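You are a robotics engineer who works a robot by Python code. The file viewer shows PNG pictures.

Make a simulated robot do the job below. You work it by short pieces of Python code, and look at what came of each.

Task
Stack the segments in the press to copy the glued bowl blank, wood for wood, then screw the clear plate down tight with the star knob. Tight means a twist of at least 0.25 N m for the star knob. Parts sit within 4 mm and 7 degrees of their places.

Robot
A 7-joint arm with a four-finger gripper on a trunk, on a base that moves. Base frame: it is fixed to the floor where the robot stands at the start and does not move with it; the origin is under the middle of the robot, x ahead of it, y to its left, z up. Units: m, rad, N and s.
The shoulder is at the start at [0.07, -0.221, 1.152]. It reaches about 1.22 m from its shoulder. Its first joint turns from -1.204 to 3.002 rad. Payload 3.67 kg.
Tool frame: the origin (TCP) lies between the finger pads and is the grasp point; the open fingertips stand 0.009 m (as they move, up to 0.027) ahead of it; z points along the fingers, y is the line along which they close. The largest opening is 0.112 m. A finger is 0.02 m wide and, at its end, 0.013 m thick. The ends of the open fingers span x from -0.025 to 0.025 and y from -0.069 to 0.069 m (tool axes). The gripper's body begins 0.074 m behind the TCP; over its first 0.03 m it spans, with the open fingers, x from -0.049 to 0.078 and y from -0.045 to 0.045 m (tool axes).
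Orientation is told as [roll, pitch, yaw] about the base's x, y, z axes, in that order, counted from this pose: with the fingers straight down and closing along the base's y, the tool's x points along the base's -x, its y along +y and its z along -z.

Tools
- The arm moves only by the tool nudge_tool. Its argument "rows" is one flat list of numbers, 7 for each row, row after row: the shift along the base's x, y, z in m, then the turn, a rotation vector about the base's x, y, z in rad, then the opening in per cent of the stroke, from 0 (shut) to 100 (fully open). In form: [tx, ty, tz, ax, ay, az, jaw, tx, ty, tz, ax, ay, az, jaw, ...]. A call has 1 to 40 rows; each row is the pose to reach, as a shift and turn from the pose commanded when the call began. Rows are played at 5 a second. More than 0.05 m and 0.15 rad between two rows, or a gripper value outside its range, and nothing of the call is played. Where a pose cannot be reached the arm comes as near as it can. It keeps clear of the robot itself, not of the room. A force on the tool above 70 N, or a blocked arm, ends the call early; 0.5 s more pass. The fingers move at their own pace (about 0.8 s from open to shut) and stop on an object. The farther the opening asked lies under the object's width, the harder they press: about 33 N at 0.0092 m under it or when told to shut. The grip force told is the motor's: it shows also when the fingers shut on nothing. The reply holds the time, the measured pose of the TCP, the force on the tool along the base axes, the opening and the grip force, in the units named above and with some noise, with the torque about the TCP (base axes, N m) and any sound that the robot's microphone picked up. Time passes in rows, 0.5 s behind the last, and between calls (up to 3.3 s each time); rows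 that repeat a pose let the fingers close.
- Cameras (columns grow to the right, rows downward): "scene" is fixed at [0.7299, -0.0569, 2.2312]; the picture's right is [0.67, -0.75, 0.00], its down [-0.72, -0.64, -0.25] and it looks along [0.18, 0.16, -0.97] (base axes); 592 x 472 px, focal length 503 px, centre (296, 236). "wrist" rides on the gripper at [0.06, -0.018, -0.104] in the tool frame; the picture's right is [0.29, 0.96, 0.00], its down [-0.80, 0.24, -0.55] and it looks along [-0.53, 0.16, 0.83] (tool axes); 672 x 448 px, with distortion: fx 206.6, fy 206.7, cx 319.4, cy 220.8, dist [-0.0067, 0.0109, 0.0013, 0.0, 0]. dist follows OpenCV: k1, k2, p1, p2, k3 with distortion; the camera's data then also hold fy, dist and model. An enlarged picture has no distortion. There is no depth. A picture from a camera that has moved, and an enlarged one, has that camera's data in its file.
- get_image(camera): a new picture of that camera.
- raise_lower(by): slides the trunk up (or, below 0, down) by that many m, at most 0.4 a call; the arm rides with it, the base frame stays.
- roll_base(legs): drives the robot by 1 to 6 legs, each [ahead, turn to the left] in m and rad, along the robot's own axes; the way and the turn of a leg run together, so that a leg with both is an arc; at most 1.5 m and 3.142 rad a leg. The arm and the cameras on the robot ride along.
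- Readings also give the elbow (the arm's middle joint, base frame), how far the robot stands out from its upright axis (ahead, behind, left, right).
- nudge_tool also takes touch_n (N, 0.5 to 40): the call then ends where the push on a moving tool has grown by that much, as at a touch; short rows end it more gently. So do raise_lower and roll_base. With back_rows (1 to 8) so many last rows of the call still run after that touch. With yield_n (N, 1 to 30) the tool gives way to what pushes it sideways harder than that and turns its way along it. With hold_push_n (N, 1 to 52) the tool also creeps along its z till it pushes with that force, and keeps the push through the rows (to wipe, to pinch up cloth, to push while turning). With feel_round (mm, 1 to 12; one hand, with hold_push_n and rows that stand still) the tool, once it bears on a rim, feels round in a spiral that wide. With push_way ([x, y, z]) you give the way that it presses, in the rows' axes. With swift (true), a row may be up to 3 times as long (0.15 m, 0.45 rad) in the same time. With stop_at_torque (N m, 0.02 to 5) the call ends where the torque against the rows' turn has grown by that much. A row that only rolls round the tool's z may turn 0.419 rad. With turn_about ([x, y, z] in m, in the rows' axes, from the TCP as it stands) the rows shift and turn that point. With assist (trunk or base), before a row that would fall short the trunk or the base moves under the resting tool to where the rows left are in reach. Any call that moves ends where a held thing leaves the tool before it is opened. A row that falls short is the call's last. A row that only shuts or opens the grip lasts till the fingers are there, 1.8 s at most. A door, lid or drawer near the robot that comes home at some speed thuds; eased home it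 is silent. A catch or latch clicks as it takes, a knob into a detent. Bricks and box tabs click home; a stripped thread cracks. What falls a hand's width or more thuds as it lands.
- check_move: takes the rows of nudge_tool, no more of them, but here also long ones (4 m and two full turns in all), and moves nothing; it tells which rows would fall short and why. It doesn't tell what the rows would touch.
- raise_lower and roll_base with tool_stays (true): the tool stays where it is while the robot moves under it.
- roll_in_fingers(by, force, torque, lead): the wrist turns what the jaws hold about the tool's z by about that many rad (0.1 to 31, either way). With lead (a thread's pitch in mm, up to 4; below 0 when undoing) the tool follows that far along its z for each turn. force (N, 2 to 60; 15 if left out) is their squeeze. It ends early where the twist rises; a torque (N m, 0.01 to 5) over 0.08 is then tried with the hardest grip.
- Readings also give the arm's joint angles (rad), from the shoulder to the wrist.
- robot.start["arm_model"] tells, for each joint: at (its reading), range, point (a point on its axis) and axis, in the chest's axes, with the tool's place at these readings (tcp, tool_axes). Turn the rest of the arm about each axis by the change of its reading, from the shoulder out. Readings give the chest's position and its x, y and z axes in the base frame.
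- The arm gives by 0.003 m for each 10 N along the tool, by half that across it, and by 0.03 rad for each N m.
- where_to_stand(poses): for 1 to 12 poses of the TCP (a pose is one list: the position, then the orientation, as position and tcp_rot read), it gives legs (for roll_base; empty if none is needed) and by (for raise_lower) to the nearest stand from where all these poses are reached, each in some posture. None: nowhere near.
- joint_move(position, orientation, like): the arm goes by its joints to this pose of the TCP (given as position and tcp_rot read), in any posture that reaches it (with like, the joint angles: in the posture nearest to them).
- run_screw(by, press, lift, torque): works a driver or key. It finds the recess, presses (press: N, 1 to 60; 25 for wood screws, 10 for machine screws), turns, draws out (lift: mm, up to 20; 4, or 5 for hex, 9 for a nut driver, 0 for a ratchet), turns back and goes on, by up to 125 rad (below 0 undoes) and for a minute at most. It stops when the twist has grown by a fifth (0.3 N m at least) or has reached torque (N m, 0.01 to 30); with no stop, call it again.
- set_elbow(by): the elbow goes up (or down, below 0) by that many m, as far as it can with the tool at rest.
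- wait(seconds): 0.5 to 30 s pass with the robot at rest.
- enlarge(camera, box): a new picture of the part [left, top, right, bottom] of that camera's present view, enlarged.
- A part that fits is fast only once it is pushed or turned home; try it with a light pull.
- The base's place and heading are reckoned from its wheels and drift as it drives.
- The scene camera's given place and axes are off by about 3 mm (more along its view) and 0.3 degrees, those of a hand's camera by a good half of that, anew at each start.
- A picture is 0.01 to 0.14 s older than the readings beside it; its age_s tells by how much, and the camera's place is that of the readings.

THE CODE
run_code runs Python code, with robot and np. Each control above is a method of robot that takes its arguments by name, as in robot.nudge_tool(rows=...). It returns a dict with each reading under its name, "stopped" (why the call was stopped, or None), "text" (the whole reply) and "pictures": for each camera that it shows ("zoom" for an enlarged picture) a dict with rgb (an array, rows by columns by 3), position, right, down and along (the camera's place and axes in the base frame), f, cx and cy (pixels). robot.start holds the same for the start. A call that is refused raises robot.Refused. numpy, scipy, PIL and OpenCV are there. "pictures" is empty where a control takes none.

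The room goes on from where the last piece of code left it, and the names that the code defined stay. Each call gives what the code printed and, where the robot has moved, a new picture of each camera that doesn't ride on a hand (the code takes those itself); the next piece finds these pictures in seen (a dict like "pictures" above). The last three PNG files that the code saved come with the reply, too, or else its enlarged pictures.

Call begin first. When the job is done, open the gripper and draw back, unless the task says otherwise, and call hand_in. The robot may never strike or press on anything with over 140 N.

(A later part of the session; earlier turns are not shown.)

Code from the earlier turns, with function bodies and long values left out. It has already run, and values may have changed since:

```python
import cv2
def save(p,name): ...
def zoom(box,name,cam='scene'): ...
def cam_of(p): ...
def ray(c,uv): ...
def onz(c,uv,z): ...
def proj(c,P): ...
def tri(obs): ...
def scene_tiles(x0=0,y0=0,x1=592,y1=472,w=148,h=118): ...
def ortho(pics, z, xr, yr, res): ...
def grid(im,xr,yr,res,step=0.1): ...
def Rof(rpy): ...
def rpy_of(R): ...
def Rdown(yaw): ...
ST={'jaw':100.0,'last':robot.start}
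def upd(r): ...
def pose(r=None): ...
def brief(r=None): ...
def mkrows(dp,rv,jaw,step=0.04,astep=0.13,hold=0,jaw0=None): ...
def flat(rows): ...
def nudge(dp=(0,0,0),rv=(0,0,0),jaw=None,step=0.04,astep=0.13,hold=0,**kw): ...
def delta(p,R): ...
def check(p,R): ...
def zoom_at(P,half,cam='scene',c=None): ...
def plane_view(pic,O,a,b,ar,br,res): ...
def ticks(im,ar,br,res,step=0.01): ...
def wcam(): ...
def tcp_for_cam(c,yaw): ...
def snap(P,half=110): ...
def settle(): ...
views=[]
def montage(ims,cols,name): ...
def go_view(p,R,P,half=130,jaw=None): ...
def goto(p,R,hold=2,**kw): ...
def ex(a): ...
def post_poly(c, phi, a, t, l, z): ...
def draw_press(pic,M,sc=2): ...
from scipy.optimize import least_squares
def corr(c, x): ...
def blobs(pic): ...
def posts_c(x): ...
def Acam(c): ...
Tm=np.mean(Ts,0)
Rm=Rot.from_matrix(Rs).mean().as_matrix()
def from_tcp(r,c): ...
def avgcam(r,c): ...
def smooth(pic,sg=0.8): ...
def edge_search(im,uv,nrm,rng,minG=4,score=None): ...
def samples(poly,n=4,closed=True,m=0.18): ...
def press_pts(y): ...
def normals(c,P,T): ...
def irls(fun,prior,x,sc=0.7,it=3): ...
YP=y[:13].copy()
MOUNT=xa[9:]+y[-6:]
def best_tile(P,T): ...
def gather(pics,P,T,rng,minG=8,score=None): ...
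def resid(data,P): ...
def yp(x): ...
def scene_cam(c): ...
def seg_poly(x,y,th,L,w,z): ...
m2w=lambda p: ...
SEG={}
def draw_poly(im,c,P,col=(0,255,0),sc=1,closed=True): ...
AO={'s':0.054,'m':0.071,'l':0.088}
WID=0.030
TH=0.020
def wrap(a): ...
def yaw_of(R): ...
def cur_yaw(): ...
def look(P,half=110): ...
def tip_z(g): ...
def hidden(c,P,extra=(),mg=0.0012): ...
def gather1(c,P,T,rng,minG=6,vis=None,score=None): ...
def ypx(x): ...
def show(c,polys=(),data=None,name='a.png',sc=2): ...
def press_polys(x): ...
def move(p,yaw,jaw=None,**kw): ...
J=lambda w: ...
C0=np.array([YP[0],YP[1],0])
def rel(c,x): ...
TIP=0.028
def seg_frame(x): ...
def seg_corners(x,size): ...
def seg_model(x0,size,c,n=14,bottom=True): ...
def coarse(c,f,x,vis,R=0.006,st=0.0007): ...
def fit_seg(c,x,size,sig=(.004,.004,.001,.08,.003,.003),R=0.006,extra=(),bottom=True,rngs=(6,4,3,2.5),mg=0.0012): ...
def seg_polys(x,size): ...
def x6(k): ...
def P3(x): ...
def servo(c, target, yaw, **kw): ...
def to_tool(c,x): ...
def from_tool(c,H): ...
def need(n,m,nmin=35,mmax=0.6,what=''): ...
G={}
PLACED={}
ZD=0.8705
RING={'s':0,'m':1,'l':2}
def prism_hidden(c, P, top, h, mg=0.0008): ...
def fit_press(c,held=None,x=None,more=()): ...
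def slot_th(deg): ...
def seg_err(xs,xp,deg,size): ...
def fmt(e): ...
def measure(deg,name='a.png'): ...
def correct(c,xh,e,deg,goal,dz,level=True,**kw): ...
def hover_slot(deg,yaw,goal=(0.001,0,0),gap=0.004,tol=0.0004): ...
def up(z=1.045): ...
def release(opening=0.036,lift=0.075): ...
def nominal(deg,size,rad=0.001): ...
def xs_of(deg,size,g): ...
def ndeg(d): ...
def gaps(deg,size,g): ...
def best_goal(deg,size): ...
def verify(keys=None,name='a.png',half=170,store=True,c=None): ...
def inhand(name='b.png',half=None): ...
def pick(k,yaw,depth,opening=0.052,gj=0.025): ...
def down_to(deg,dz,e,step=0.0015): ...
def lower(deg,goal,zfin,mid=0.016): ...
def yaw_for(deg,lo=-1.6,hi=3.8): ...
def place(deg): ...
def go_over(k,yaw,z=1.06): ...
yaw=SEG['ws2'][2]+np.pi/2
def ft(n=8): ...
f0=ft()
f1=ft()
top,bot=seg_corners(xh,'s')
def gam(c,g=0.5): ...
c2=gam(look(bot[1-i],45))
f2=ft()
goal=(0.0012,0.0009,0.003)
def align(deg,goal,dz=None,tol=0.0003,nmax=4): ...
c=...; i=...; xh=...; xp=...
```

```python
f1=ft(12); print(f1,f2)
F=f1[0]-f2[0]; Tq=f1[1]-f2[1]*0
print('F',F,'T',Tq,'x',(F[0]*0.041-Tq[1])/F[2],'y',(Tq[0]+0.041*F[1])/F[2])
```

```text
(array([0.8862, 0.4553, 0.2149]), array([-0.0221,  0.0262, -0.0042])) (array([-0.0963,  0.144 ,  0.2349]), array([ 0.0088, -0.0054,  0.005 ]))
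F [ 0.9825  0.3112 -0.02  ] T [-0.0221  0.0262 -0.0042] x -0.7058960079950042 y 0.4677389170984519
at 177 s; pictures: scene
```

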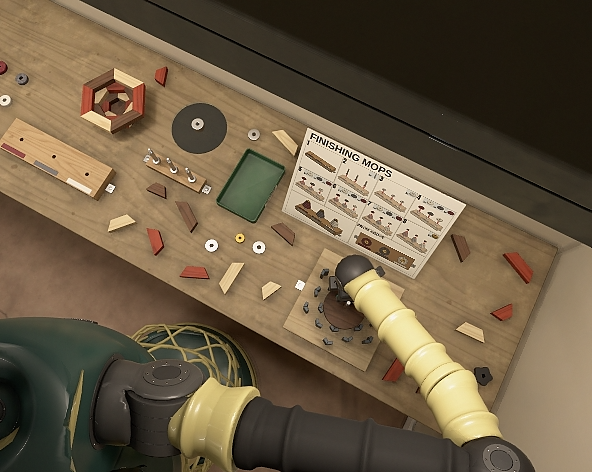

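```python
c,xh,xp,e=measure(30,None)
top,bot=seg_corners(xh,'s')
i=np.argmin([np.linalg.norm(b[:2]-c['position'][:2]) for b in bot[:2]])
def warp_to(src,dst):
    h,w=dst['rgb'].shape[:2]; U,V=np.meshgrid(np.arange(w),np.arange(h))
    d=ray(dst,np.c_[U.ravel(),V.ravel()]); uv=proj(src,np.array(src['position'])+d).reshape(h,w,2).astype(np.float32)
    return cv2.remap(np.asarray(src['rgb']).astype(np.uint8),uv[...,0].copy(),uv[...,1].copy(),cv2.INTER_CUBIC)
cs=[look(bot[i],h) for h in (60,110,190)]
w=wcam(); w=corr(avgcam(ST['last'],w),MOUNT)
def gr(im):
    g=np.log(cv2.cvtColor(np.asarray(im).astype(np.uint8),cv2.COLOR_RGB2GRAY).astype(np.float32)+20); return cv2.GaussianBlur(g,(0,0),3)
for s_ in cs[1:]+[w]:
    a=gr(cs[0]['rgb']);b=gr(warp_to(s_,cs[0])); Wm=np.eye(2,3,dtype=np.float32)
    cc,Wm=cv2.findTransformECC(a[30:-30,30:-30],b[30:-30,30:-30],Wm,cv2.MOTION_AFFINE)
    print(s_['f'],cc,Wm@np.array([306,194,1])-[306,194],Wm[:,:2].ravel())
print([(q['f'],q['cx'],q['cy']) for q in cs],proj(w,bot[i]))
show(gam(cs[1]),press_polys(xp)+seg_polys(xh,'s')+seg_polys(PLACED[(0,-30)][1]+np.r_[xp[:2],xp[3],0,0,0],'s')[:1],None,'a.png');
```

```text
rad 1.2 tan 0.6 dz 19.5 mm, 0.3 deg | tilt [0.2 0.1] press [-0.7 -0.1  0.3 -0.2] 111 0.61
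628.2 0.9870239290343656 [-0.6124  0.1582] [ 0.9984 -0.0006  0.001   1.0002]
366.5 0.9810584057308759 [-1.8866 -0.2124] [ 0.994  -0.0018  0.0026  1.0006]
206.6 0.9751982033909136 [-2.6509 -0.2081] [ 0.9884 -0.0068  0.0028  1.0016]
[(1153.0, 382.9, 709.4), (628.2, 361.5, 490.0), (366.5, 350.5, 378.5)] [[308.699  135.1975]]
at 177 s; pictures: a.png
```

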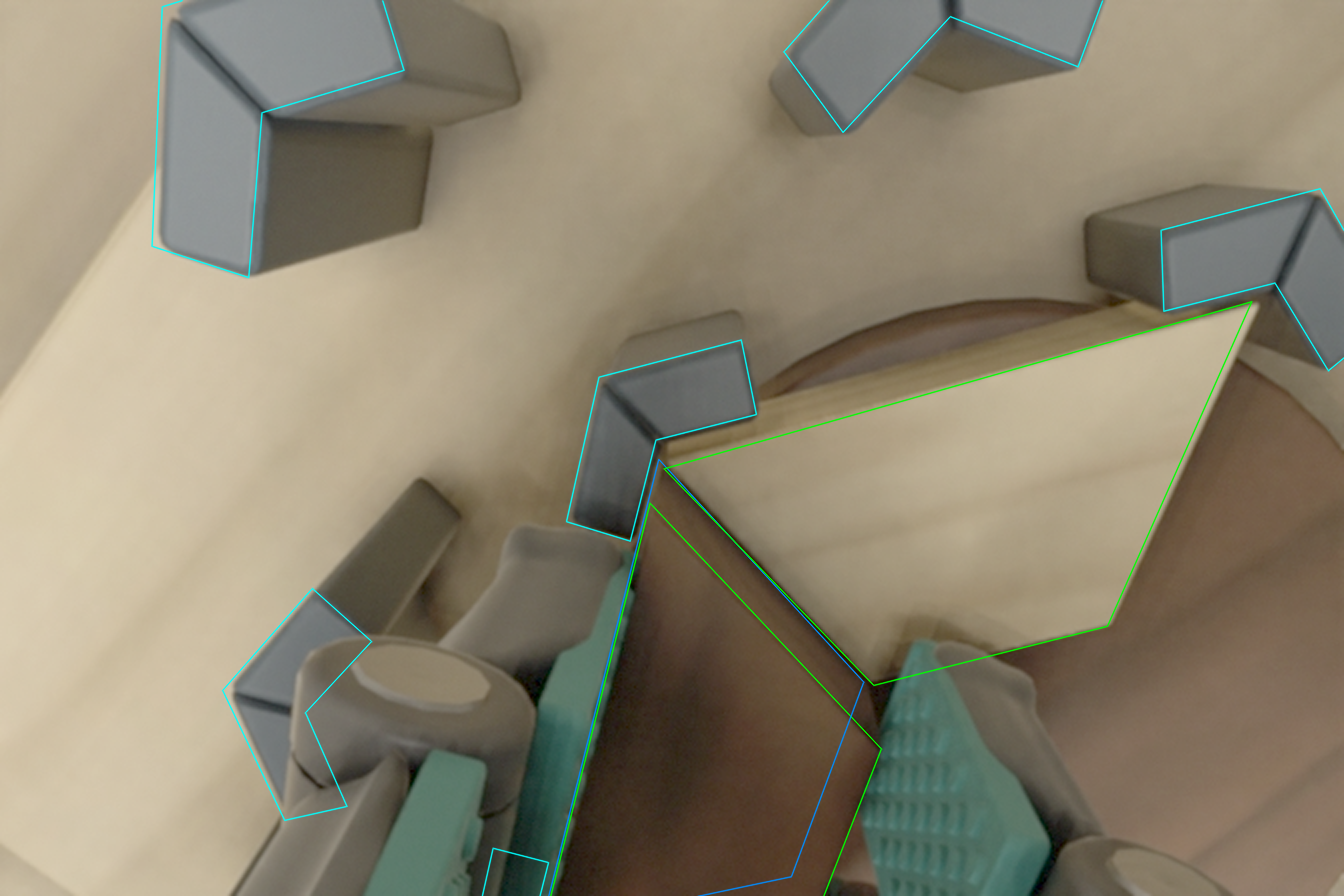

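```python
def chroma(pic):
    im=cv2.GaussianBlur(np.asarray(pic['rgb']).astype(np.float32),(0,0),0.8)
    ch=(im[...,2]-im[...,0])/(im.sum(2)+15)
    return np.clip(ch,-0.06,0.04)*1000
def press_pts2(y):
    P=[];T=[]
    for k in range(3):
        for j in range(6):
            p_,t_=samples(post_poly(y[:2],y[2]+j*np.pi/3+(np.pi/6 if k==1 else 0),y[3+k],y[9],y[10],y[6+k]),4,m=0.25);P.append(p_);T.append(t_)
    return np.vstack(P),np.vstack(T)
r=ST['last']; w0=wcam()
close=[robot.enlarge(camera='wrist',box=b)['pictures']['zoom'] for b in([150,0,390,160],[330,0,570,160],[400,110,640,270],[130,120,370,280],[380,220,620,380])]
cc=look(bot[i],110)
montage([np.clip((chroma(q)+60)*2.5,0,255).astype(np.uint8)[...,None].repeat(3,2) for q in close[:3]+[views[0][2],views[7][2],views[5][2]]],2,'a.png')
P,T=press_pts2(YP); uv,n=normals(cc,P,T); print(((uv[:24].mean(0)-uv[:24])*n[:24]).sum(1).round(0))
```

```text
[  1.   1.   1.   1. -53. -53. -53. -53. -36. -36. -36. -36. -38. -38. -38. -38. -51. -51. -51. -51.   0.   0.   0.   0.]
at 177 s; pictures: a.png
```

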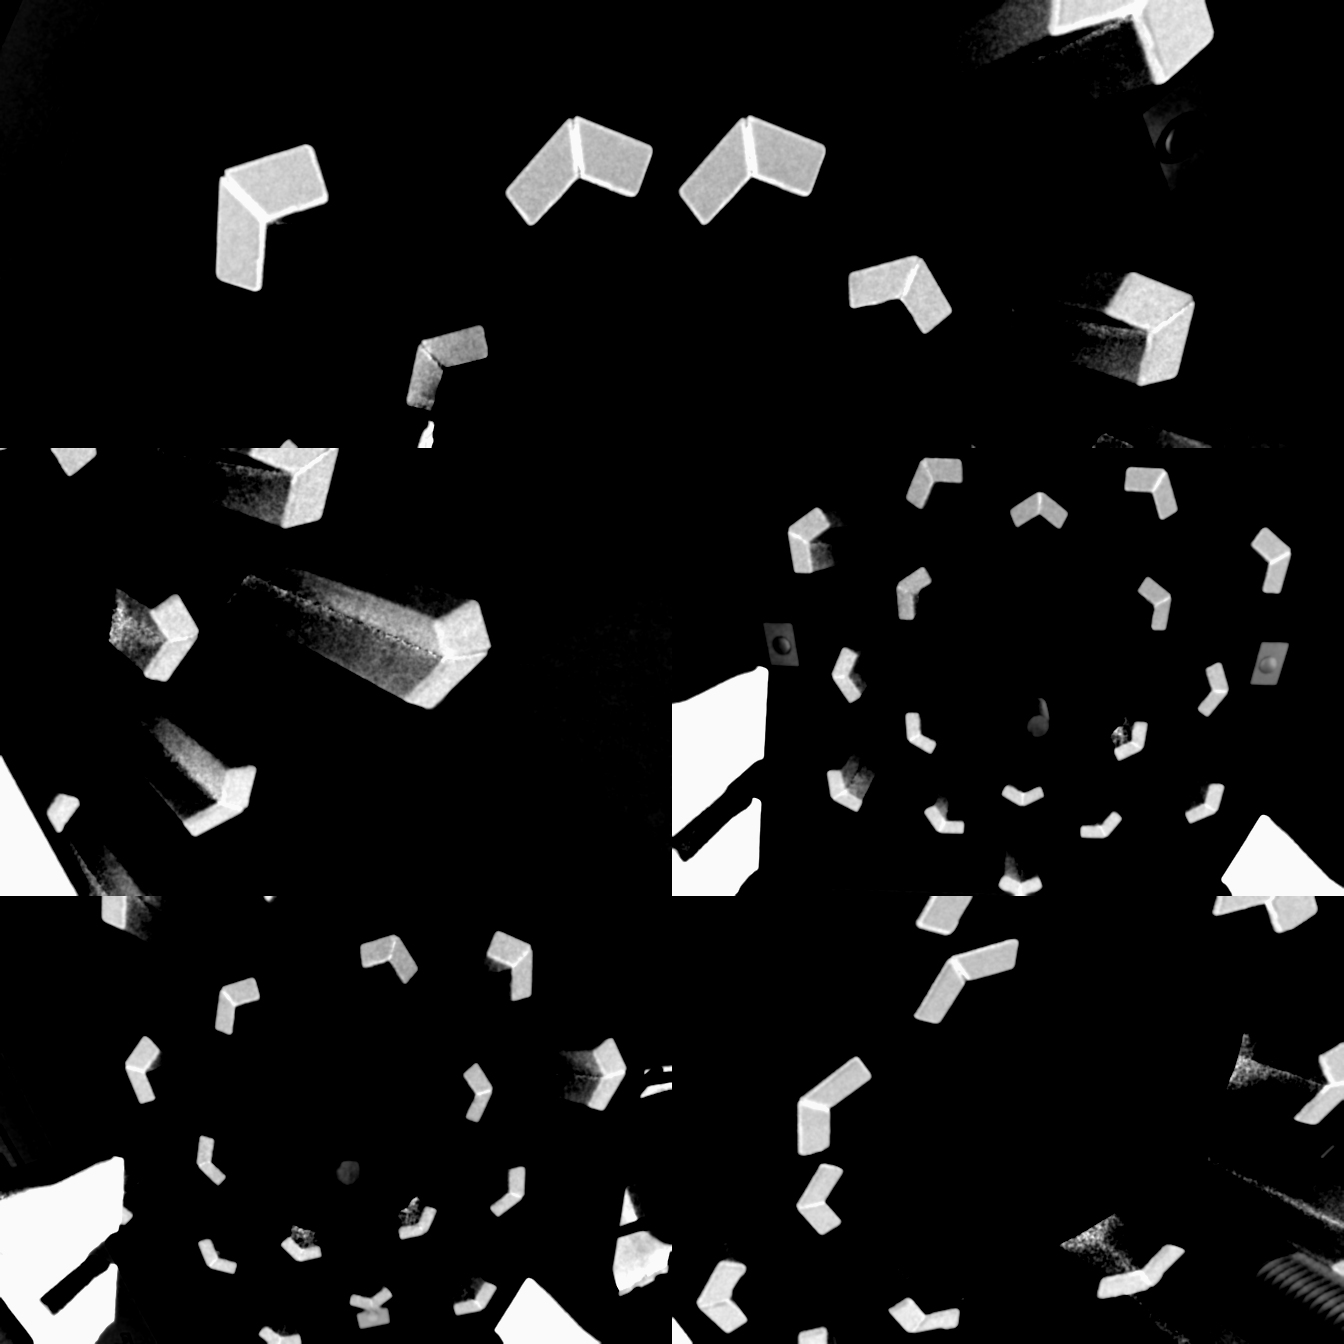

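```python
def brimg(c):
    if 'br' not in c:
        im=cv2.GaussianBlur(np.asarray(c['rgb']).astype(np.float32),(0,0),0.9); c['br']=(im[...,2]-im[...,0]).copy()
    return c['br']
def samp(im,uv): return cv2.remap(im,uv[:,None,0].astype(np.float32),uv[:,None,1].astype(np.float32),cv2.INTER_LINEAR,borderMode=cv2.BORDER_REPLICATE)[:,0]
def far_edges(c,P,T):
    # top edges whose side face is turned away from the camera (true silhouettes)
    N=np.c_[-T[:,1],T[:,0],0*T[:,0]]; return N
def press_edges(c,y,rng,vis=None):
    P,T=press_pts2(y); uv,n=normals(c,P,T); b=brimg(c)
    t,ok,g=edge_search(b,uv,n,rng,2.0,lambda D:-D[...,0])
    q=uv+n*t[:,None]
    inn=samp(b,q-n*3); out=samp(b,q+n*3.5)
    ok&=(inn>-3)&(out<-14)
    N=np.cross(T,[0,0,1.]); s=np.sign(((proj(c,P+N*1e-4)-uv)*n).sum(1)); N*=s[:,None]
    v=c['position']-P; v/=np.linalg.norm(v,axis=1,keepdims=True)
    ok&=(N*v).sum(1)<0.02
    if vis is not None: ok&=vis
    return (c,ok,q[ok],n[ok])
def mk(r,z):
    a=avgcam(r,z); R=Acam(a)@Rm.T; a['tp']=a['position']-R@Tm; a['tR']=R; a['g']=r['gripper_width']; return a
CAL=[(i,mk(v[0],v[2])) for i,v in enumerate(views)]+[(len(views),mk(ST['last'],q)) for q in close]
NG=len(views)+1
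def cams(y): return [corr(c,y[-6:]+y[13+6*g:19+6*g]) for g,c in CAL]
y=np.r_[YP,np.zeros(6*NG),MOUNT]; y[11]=0; y[12]=0   # 11: blur bias in px
for rng in [6,4,3,3]:
    data=[]
    for c in cams(y):
        vis=~hidden(c,press_pts2(y)[0]); data.append(press_edges(c,y,rng*max(1,c['f']/530),vis))
    def fun(y):
        P=press_pts2(y)[0]
        return np.concatenate([((proj(c,P[d[1]])-d[2])*d[3]).sum(1)+y[11]*1000 for c,d in zip(cams(y),data)])
    pri=lambda y: np.r_[(y[13:-6].reshape(-1,6)/np.array([.0006]*3+[.001]*3)).ravel(),y[-6:]/np.array([.0015]*3+[.003]*3),y[12]*1000,y[11]*1000]
    y,rr=irls(fun,pri,y,sc=0.5,it=2); print(np.round(y[:13],5),y[-6:],len(rr),np.median(np.abs(rr)))
print([int(d[1].sum()) for d in data]); print(np.round(y[13:-6].reshape(-1,6)*1000,1))
YN=y.copy()
def pp(y): return [(post_poly(y[:2],y[2]+j*np.pi/3+(np.pi/6 if k==1 else 0),y[3+k],y[9],y[10],y[6+k]),(0,255,255)) for k in range(3) for j in range(6)]
cs=cams(y); show(gam(cs[-5]),pp(y),[data[-5]],'a.png'); show(gam(cs[-3]),pp(y),[data[-3]],'b.png');
```

```text
[ 0.9227 -0.0463  0.2506  0.0556  0.0726  0.0896  0.8896  0.9097  0.9221  0.0077  0.0109  0.0001 -0.    ] [ 0.0014 -0.0004 -0.0003 -0.0016  0.0012  0.0008] 1598 0.12429057521661244
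[ 0.9226 -0.0463  0.2508  0.0556  0.0726  0.0895  0.8895  0.9096  0.922   0.0077  0.0109  0.     -0.    ] [ 0.0015 -0.0004 -0.0003 -0.0016  0.0008  0.0005] 1606 0.12135188615691157
[ 0.9226 -0.0463  0.2508  0.0556  0.0725  0.0895  0.8894  0.9096  0.922   0.0078  0.0109 -0.     -0.    ] [ 0.0015 -0.0004 -0.0003 -0.0015  0.0009  0.0005] 1607 0.12486310108203656
[ 0.9226 -0.0463  0.2508  0.0556  0.0725  0.0895  0.8894  0.9096  0.922   0.0078  0.0109 -0.      0.    ] [ 0.0015 -0.0004 -0.0003 -0.0015  0.0009  0.0004] 1609 0.12019504510033222
[188, 191, 172, 170, 143, 69, 113, 128, 130, 158, 42, 43, 41, 13, 8]
[[-0.4  0.1  0.2 -0.   0.2 -0.7]
 [ 0.7  0.3 -0.7 -0.1  0.4  0.4]
 [-0.2  0.3 -0.1 -0.2  0.3 -0.2]
 [ 0.3 -0.6  0.7  0.3  0.2  0.3]
 [-0.4  0.1 -0.  -0.1 -0.2 -0.1]
 [-0.  -0.   0.2 -0.2 -0.4 -0.2]
 [ 0.4  0.6 -0.3 -0.4  0.1  0.3]
 [ 0.3 -0.4 -0.3  0.2  0.2  0.1]
 [-0.2 -0.3  0.3 -0.  -0.4  0.3]
 [ 0.2  0.3  0.6 -0.   0.6 -0.7]
 [-0.5 -0.5 -0.6  0.5 -0.9  0.5]]
at 177 s; pictures: a.png, b.png
```

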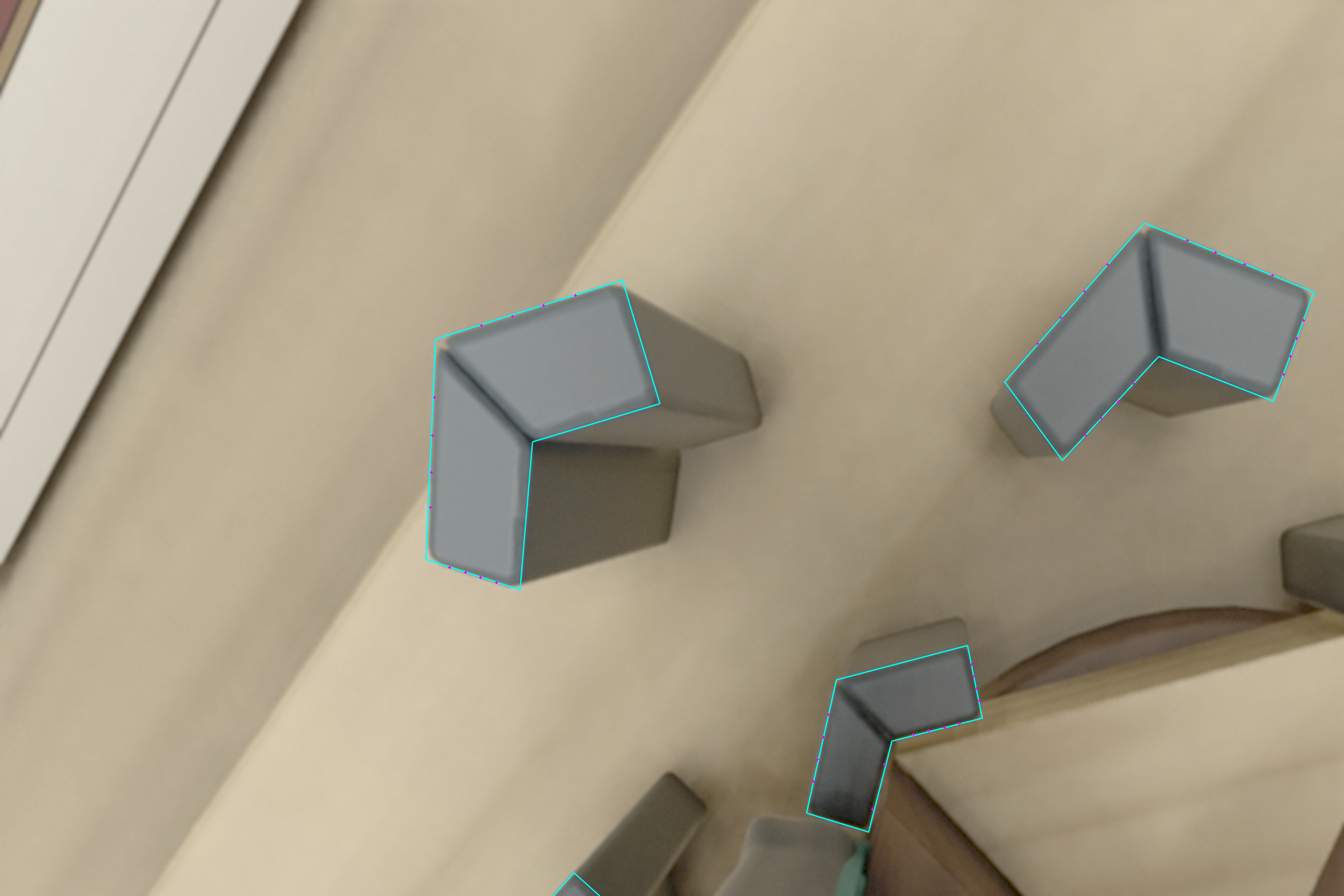

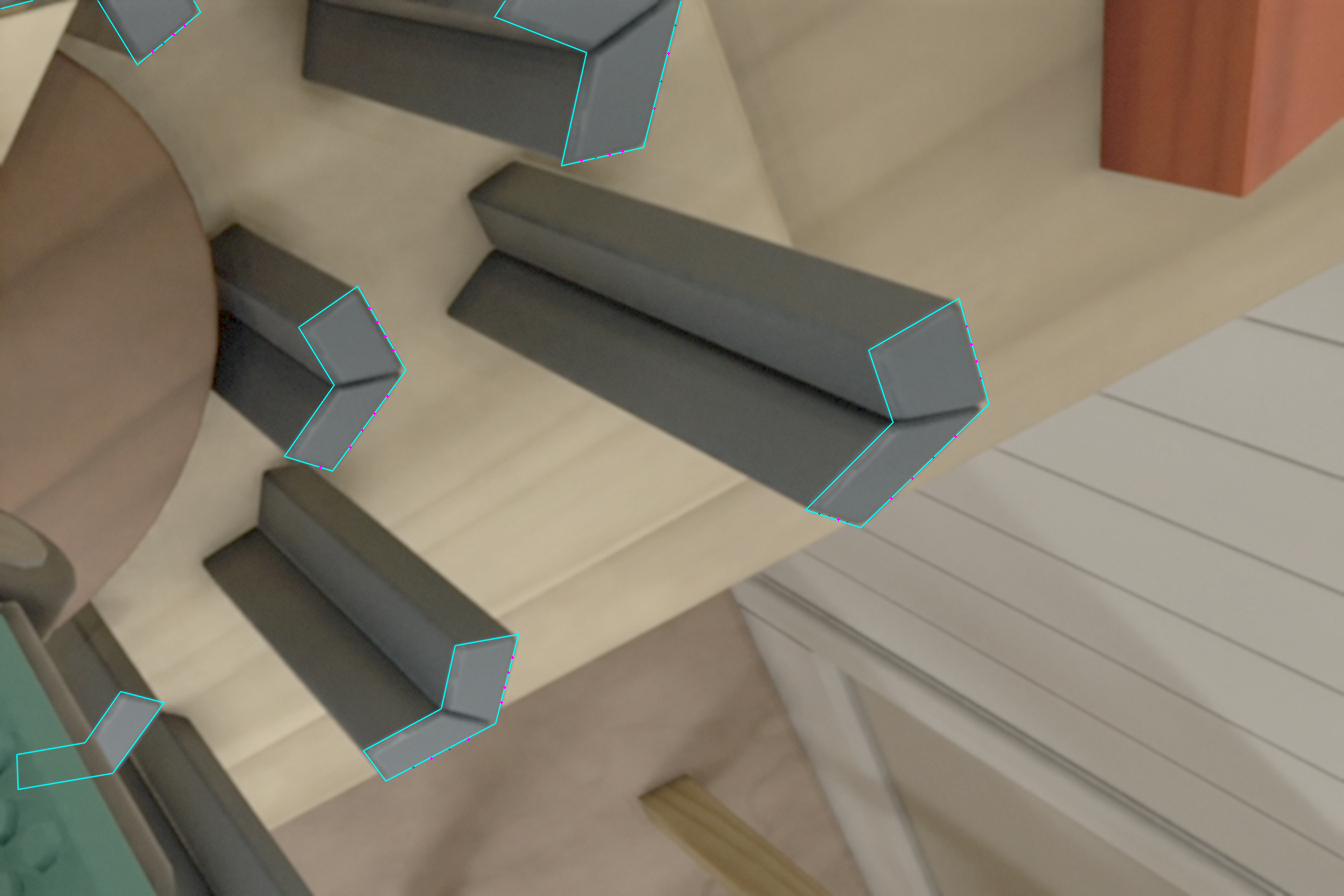

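```python
YP=np.r_[YN[:3],0.0555,0.0725,0.0895,YN[6:11],0.058,0.870]; MOUNT=YN[-6:].copy()
C0=np.array([YP[0],YP[1],0]); PHI=YP[2]; ZD=0.870; CL=0.0015; ZT=0.860
def fit_press(c,held=None,x=None,more=()):
    x=np.zeros(4) if x is None else x
    sc=max(1,c['f']/530)
    P,T=press_pts2(ypx(x)); vis=~hidden(c,P)
    for nm,xs in PLACED.values(): vis&=~prism_hidden(c,P,seg_corners(xs,nm[1])[0],TH,0.0003)
    if held is not None: vis&=~prism_hidden(c,P,seg_corners(held,G['size'])[0]+[0,0,0.0015],TH+0.0015,0.0005)
    for top,h in more: vis&=~prism_hidden(c,P,top,h)
    for rng in [8,5,3,2.5]:
        data=[press_edges(c,ypx(x),rng*sc,vis)]
        x,rr=irls(lambda x:resid(data,press_pts2(ypx(x))[0])/sc/0.4,lambda x:x/np.array([.002,.002,.002,.001]),x,sc=1.0,it=2)
    return x,len(rr),np.median(np.abs(rr))*0.4,data
def measure(deg,name='a.png'):
    size=G['size']; p,R=pose()
    c=look((C0+[0,0,0.89])*0.5+0.5*(p+R@G['H'][0])+R@[0.025,0,0],200 if size=='s' else 230)
    xh=from_tool(c,G['H']); xp,n,m,data=fit_press(c,xh)
    show(c,press_polys(xp)+seg_polys(xh,size),data,name); need(n,m,25,0.5,'press')
    e=seg_err(xh,xp,deg,size); print('  ',fmt(e),'| tilt',np.degrees(xh[4:]).round(1),'press',(xp*1000).round(1),n,round(m,2))
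    return c,xh,xp,e
p,R=pose(); c=look(p+R@G['H'][0],100)
for zs in(0.0003,0.002):
    xh,n,m,data=fit_seg(c,from_tool(c,G['H']),'s',sig=(.002,.002,zs,.02,.005,.01),R=0,mg=0.0003); print(to_tool(c,xh)[0],np.degrees(xh[3]-yaw_of(c['tR'])),xh[4:],n,m)
show(gam(c),seg_polys(xh,'s'),data,'b.png')
G['H']=to_tool(c,xh)
c,xh,xp,e=measure(30); verify(c=c,name='c.png',store=False); print(ft(2))
```

```text
[ 0.0004 -0.0008  0.0211] 270.34190658756376 [ 0.0062 -0.0233] 46 0.3730300297137379
[-0.0005 -0.0003  0.0231] 270.29644529671765 [ 0.0046 -0.0081] 40 0.23519373281865877
   rad 1.0 tan 1.7 dz 18.1 mm, 0.3 deg | tilt [ 0.3 -0.5] press [-0.9 -0.2  1.7 -0.3] 90 0.25
press [-0.9 -0.2  1.7 -0.3] 90 0.25
  (0, -30) ms2 rad 0.5 tan 0.6 dz 0.9 mm, 0.9 deg 46 0.2
(array([1.0374, 0.2674, 0.4389]), array([-0.0174,  0.0319,  0.02  ]))
at 178 s; pictures: scene, b.png, a.png, c.png
```

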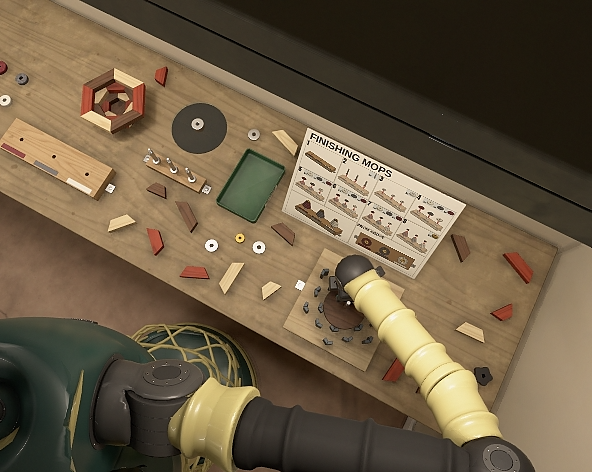

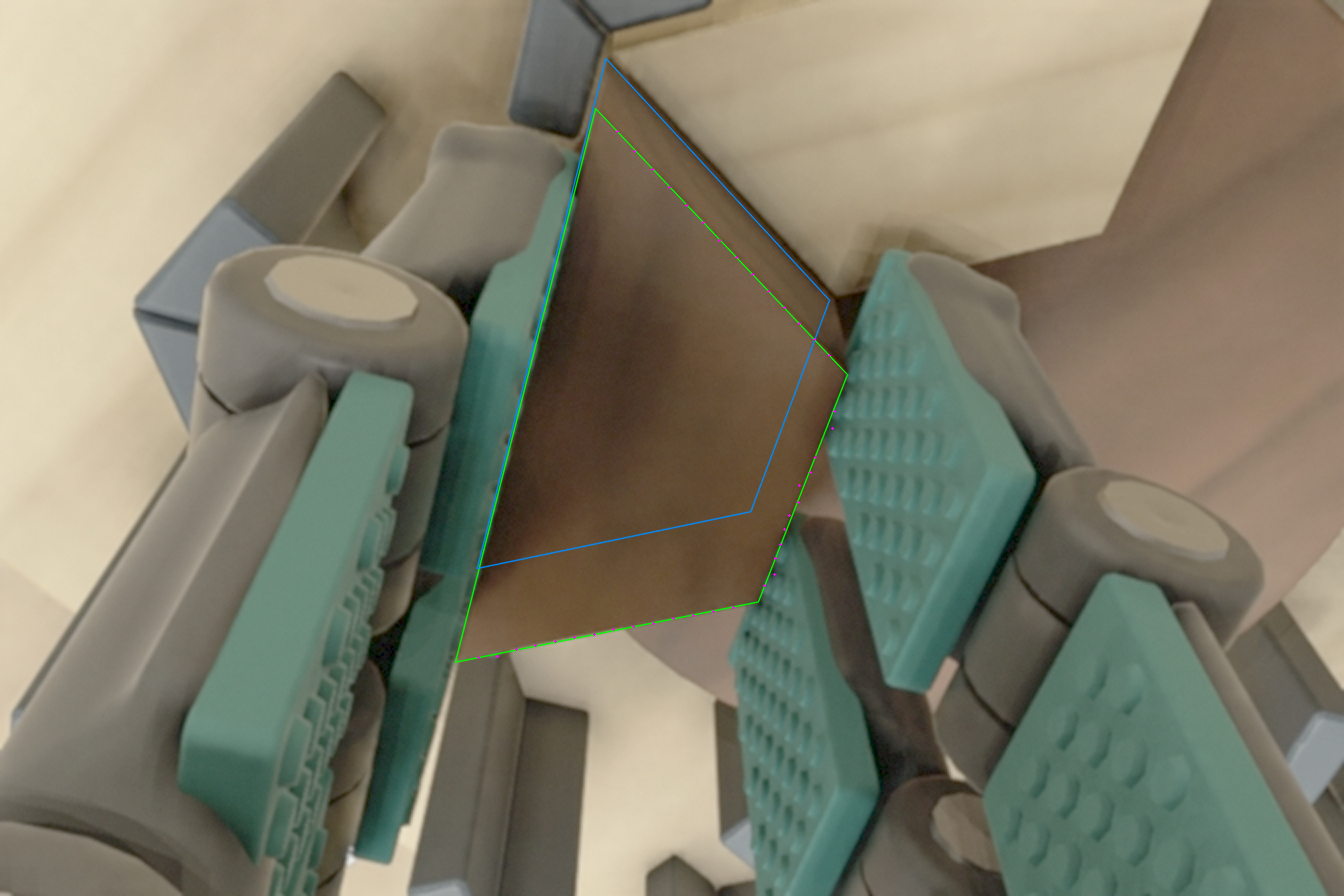

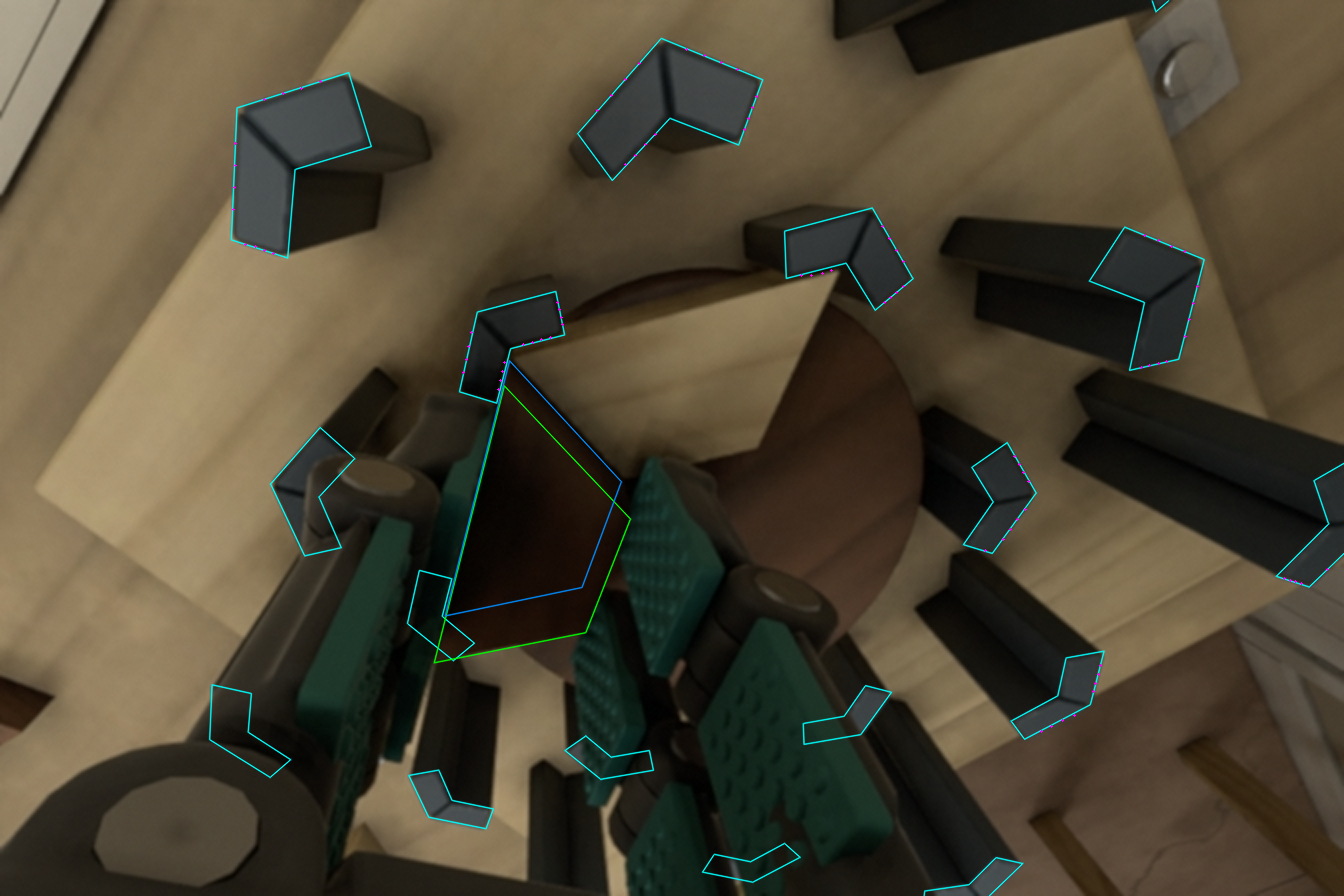

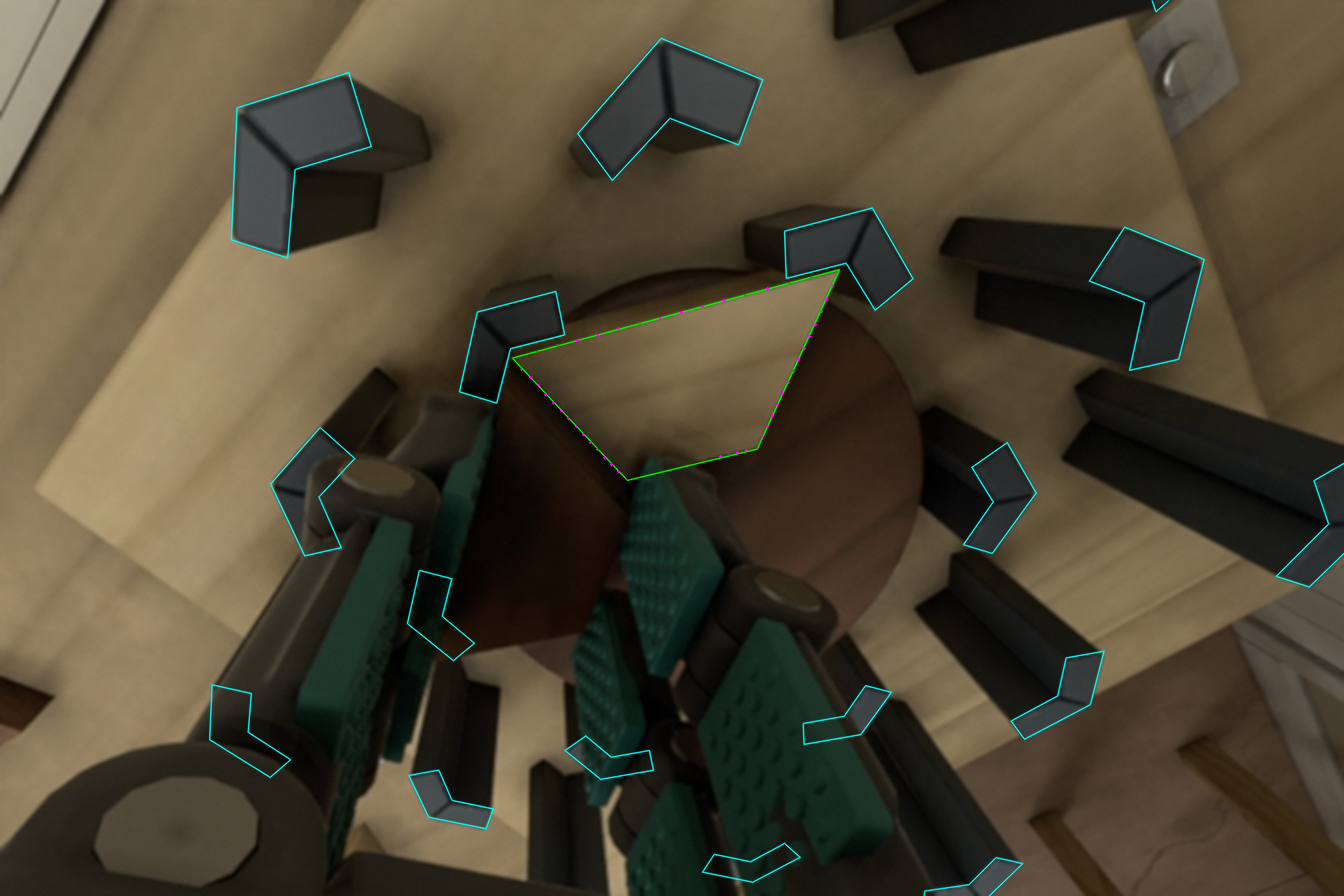

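```python
def gaps(deg,size,g):
    k=RING[size]; Q=seg_corners(xs_of(deg,size,g),size)[0]; n=ex(slot_th(deg)); out=[]
    for i in(0,1): out.append(AO[size]+CL-(Q[i]-C0)@n)
    for i,s in((0,-1),(1,1)): out.append(AO[size]+CL-(Q[i]-C0)@ex(slot_th(deg+60*s)))
    for s,mine,his in((1,(1,2),(0,3)),(-1,(0,3),(1,2))):
        key=(k,ndeg(deg+60*s))
        N=seg_corners(PLACED[key][1] if key in PLACED else nominal(deg+60*s,size,0.0008),size)[0]
        a,b=N[his[0]],N[his[1]]; t=(b-a)/np.linalg.norm(b-a); m=np.array([t[1],-t[0],0])
        if m@(N.mean(0)-a)>0:m=-m
        out+=[(Q[i]-a)@m for i in mine]
    return np.array(out)
def best_goal(deg,size):
    g0=gaps(deg,size,(0,0,0)); A=np.array([(gaps(deg,size,e*1e-4)-g0)/1e-4 for e in np.eye(3)]).T
    bias=np.zeros(8)
    for s,sl in((1,slice(4,6)),(-1,slice(6,8))):
        if (RING[size],ndeg(deg+60*s)) not in PLACED: bias[sl]=0.0003
    f=lambda g:np.r_[np.exp(-(g0+bias+A@g)/0.0004/2),g[2]*15]
    g=least_squares(f,[0.001,0,0],x_scale=[1e-3,1e-3,1e-2]).x
    print('goal',(g[:2]*1000).round(1),np.degrees(g[2]).round(1),'gaps',(gaps(deg,size,g)*1000).round(1)); return tuple(g)
verify(c=c,name=None)
G['H']=(np.array([0.0,-0.00055,0.0221]),G['H'][1])
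goal=best_goal(30,'s')
c,xh,xp,e=align(30,goal,None,nmax=2)
ok,c,xh,e=down_to(30,0.0085,e,0.0012); brief(); print(ok)
```

```text
press [-0.9 -0.2  1.7 -0.3] 90 0.25
  (0, -30) ms2 rad 0.5 tan 0.6 dz 0.9 mm, 0.9 deg 46 0.2
goal [0.9 0.5] 0.3 gaps [0.5 0.8 1.5 0.6 0.2 0.4 0.3 0.7]
   rad 1.3 tan 1.2 dz 19.0 mm, 0.3 deg | tilt [ 0.3 -0.5] press [-0.9 -0.2  1.6 -0.3] 89 0.24
   rad 0.4 tan 0.7 dz 18.5 mm, 0.3 deg | tilt [ 0.2 -0.5] press [-0.4  0.   0.3  1.1] 89 0.22
   rad 1.4 tan -0.2 dz 19.0 mm, 0.3 deg | tilt [ 0.2 -0.5] press [ 0.3  0.8 -0.1  0. ] 86 0.17
   rad 1.2 tan 0.6 dz 9.2 mm, 0.3 deg | tilt [ 0.2 -0.4] press [ 0.2 -0.2  0.7 -0.6] 86 0.25
t 182.0 p [0.9511, -0.018, 0.9207] rot [0.001, 0.003, 2.345] F [-0.1, -0.8, -0.9] T [-0.03, -0.01, -0.02] w 0.03 g 16.1 q [0.53, 1.84, 1.94, 2.31, -1.86, -0.93, -1.08] stop None
True
at 182 s; pictures: scene, a.png
```

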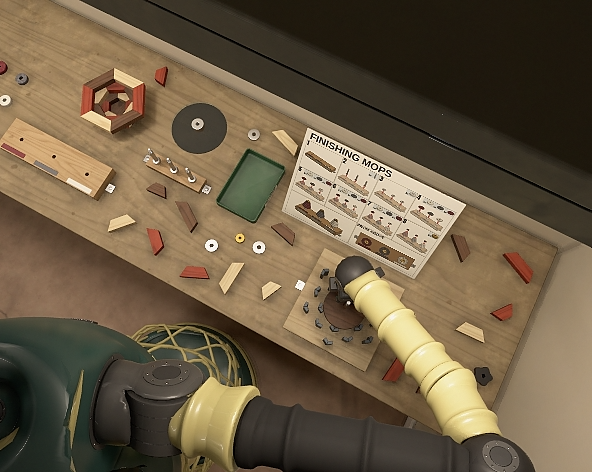

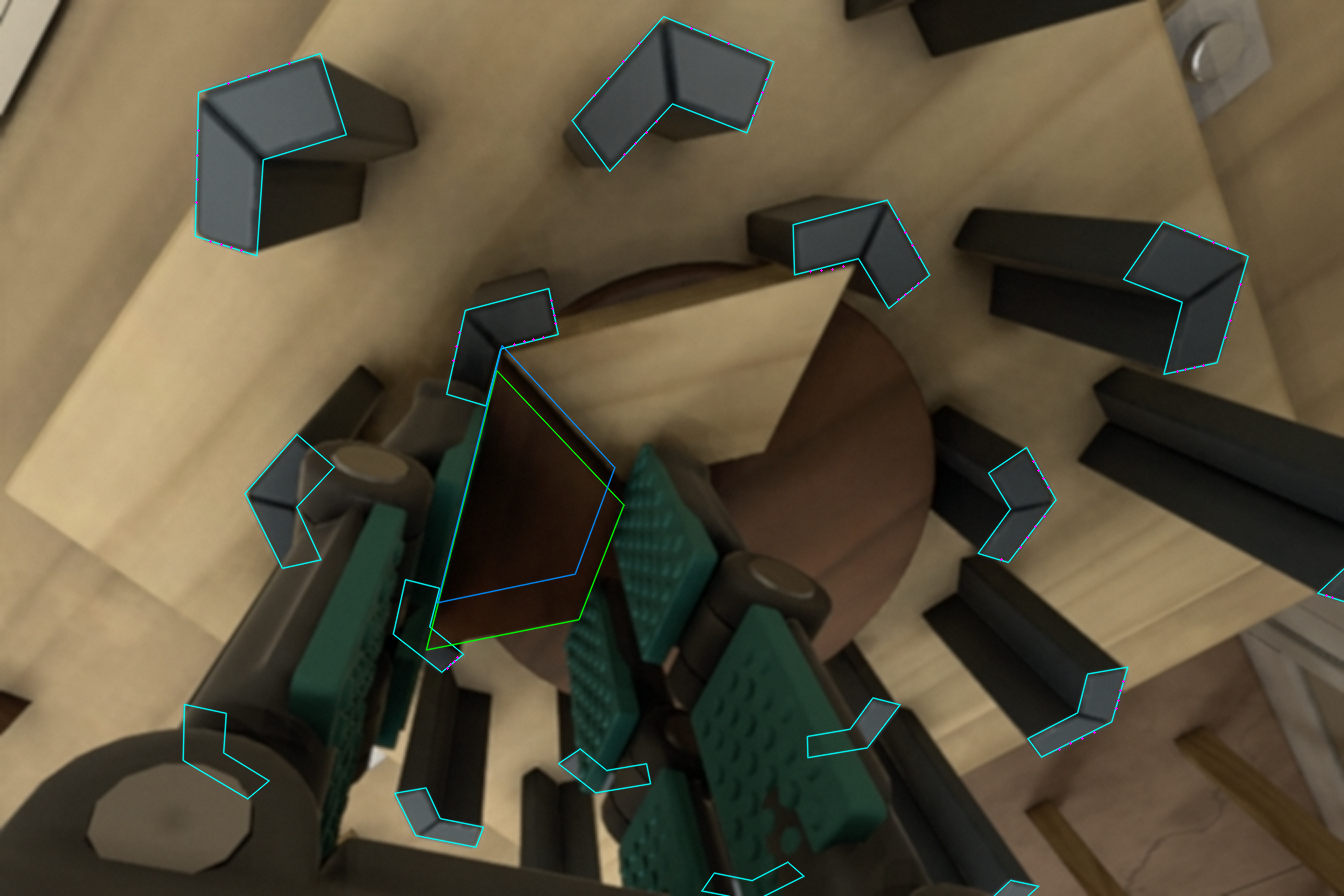

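```python
def release(opening=0.036,lift=0.075,ramp=True):
    if ramp:
        js=[0.0285,0.0292,0.0298,0.0303,0.0307,0.031,0.031,0.0314]
        r=upd(robot.nudge_tool(rows=flat([[0,0,0,0,0,0,J(j)] for j in js]))); ST['jaw']=J(js[-1]); brief()
    r=nudge(jaw=J(opening),hold=2)
    r=nudge([0,0,0.012],step=0.004,hold=0)
    r=nudge([0,0,lift-0.012],step=0.02,hold=3); brief()
r=nudge([0,0,-0.002],step=0.0007,touch_n=4,hold=2); brief()
c,xh,xp,e=measure(30)
release()
PLACED[(0,30)]=('ws2',xs_of(30,'s',goal))
verify();
```

```text
t 183.2 p [0.9507, -0.018, 0.919] rot [0.001, 0.001, 2.345] F [-0.9, 0.5, 0.6] T [0.02, 0.0, 0.01] w 0.03 g 16.5 q [0.53, 1.83, 1.93, 2.3, -1.87, -0.93, -1.08] stop None
   rad 1.2 tan -0.2 dz 6.8 mm, 0.3 deg | tilt [ 0.2 -0.4] press [-0.3 -0.   0.4 -0.3] 81 0.23
t 185.2 p [0.9509, -0.0185, 0.9193] rot [0.001, 0.001, 2.345] F [0.4, -0.1, 1.6] T [0.01, -0.03, 0.0] w 0.0306 g 0.1 q [0.53, 1.84, 1.93, 2.3, -1.87, -0.93, -1.08] stop None
t 188.6 p [0.9511, -0.0163, 0.9938] rot [0.001, 0.001, 2.345] F [1.0, 0.8, 0.5] T [-0.01, -0.05, -0.01] w 0.0356 g 0.0 q [0.59, 1.94, 2.02, 2.36, -1.71, -1.0, -1.16] stop None
press [0.1 0.4 0.8 0.1] 127 0.19
  (0, -30) ms2 rad 0.9 tan -0.1 dz 0.4 mm, 0.4 deg 56 0.31
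  (0, 30) ws2 rad -1.3 tan 0.6 dz 0.4 mm, -0.0 deg 53 0.32
at 189 s; pictures: scene, a.png
```

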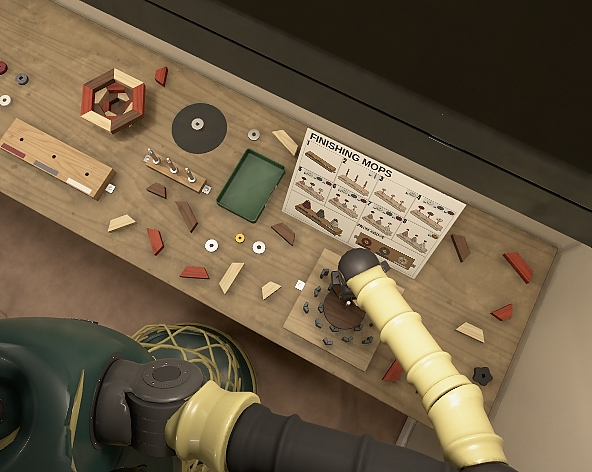

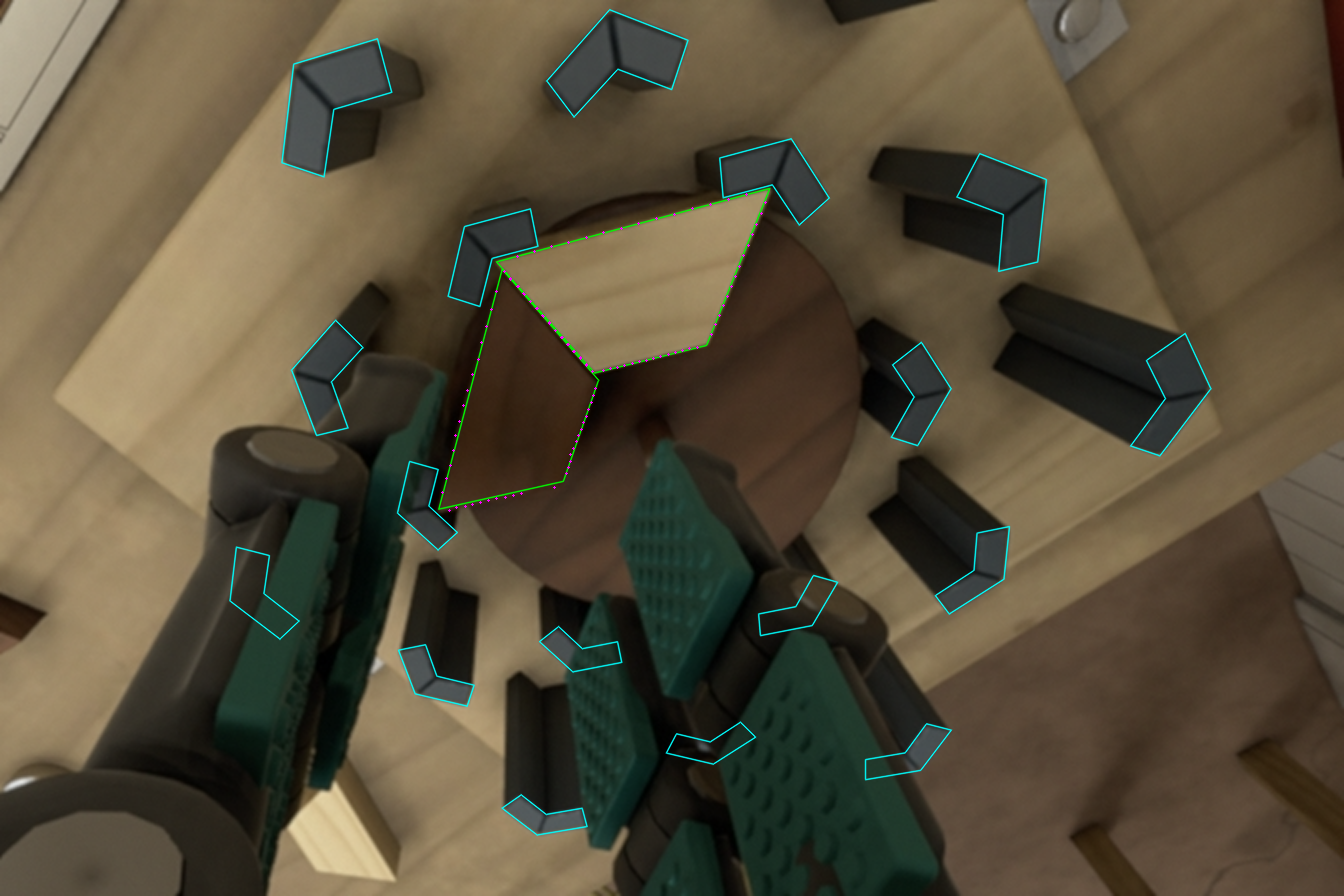

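```python
c=look(P3(PLACED[(0,30)][1]),70); xs,n,m,data=fit_seg(c,PLACED[(0,30)][1],'s',sig=(.002,.002,.0003,.03,.002,.002),R=0,bottom=False); print(fmt(seg_err(xs,np.array([0.0001,0.0004,0.0008,0]),30,'s')),n,m)
show(gam(c),seg_polys(xs,'s')[:1]+press_polys(np.array([0.0001,0.0004,0.0008,0])),data);
```

```text
rad -1.4 tan 0.4 dz 0.1 mm, 0.3 deg 42 0.2662252337964646
at 189 s; pictures: a.png
```

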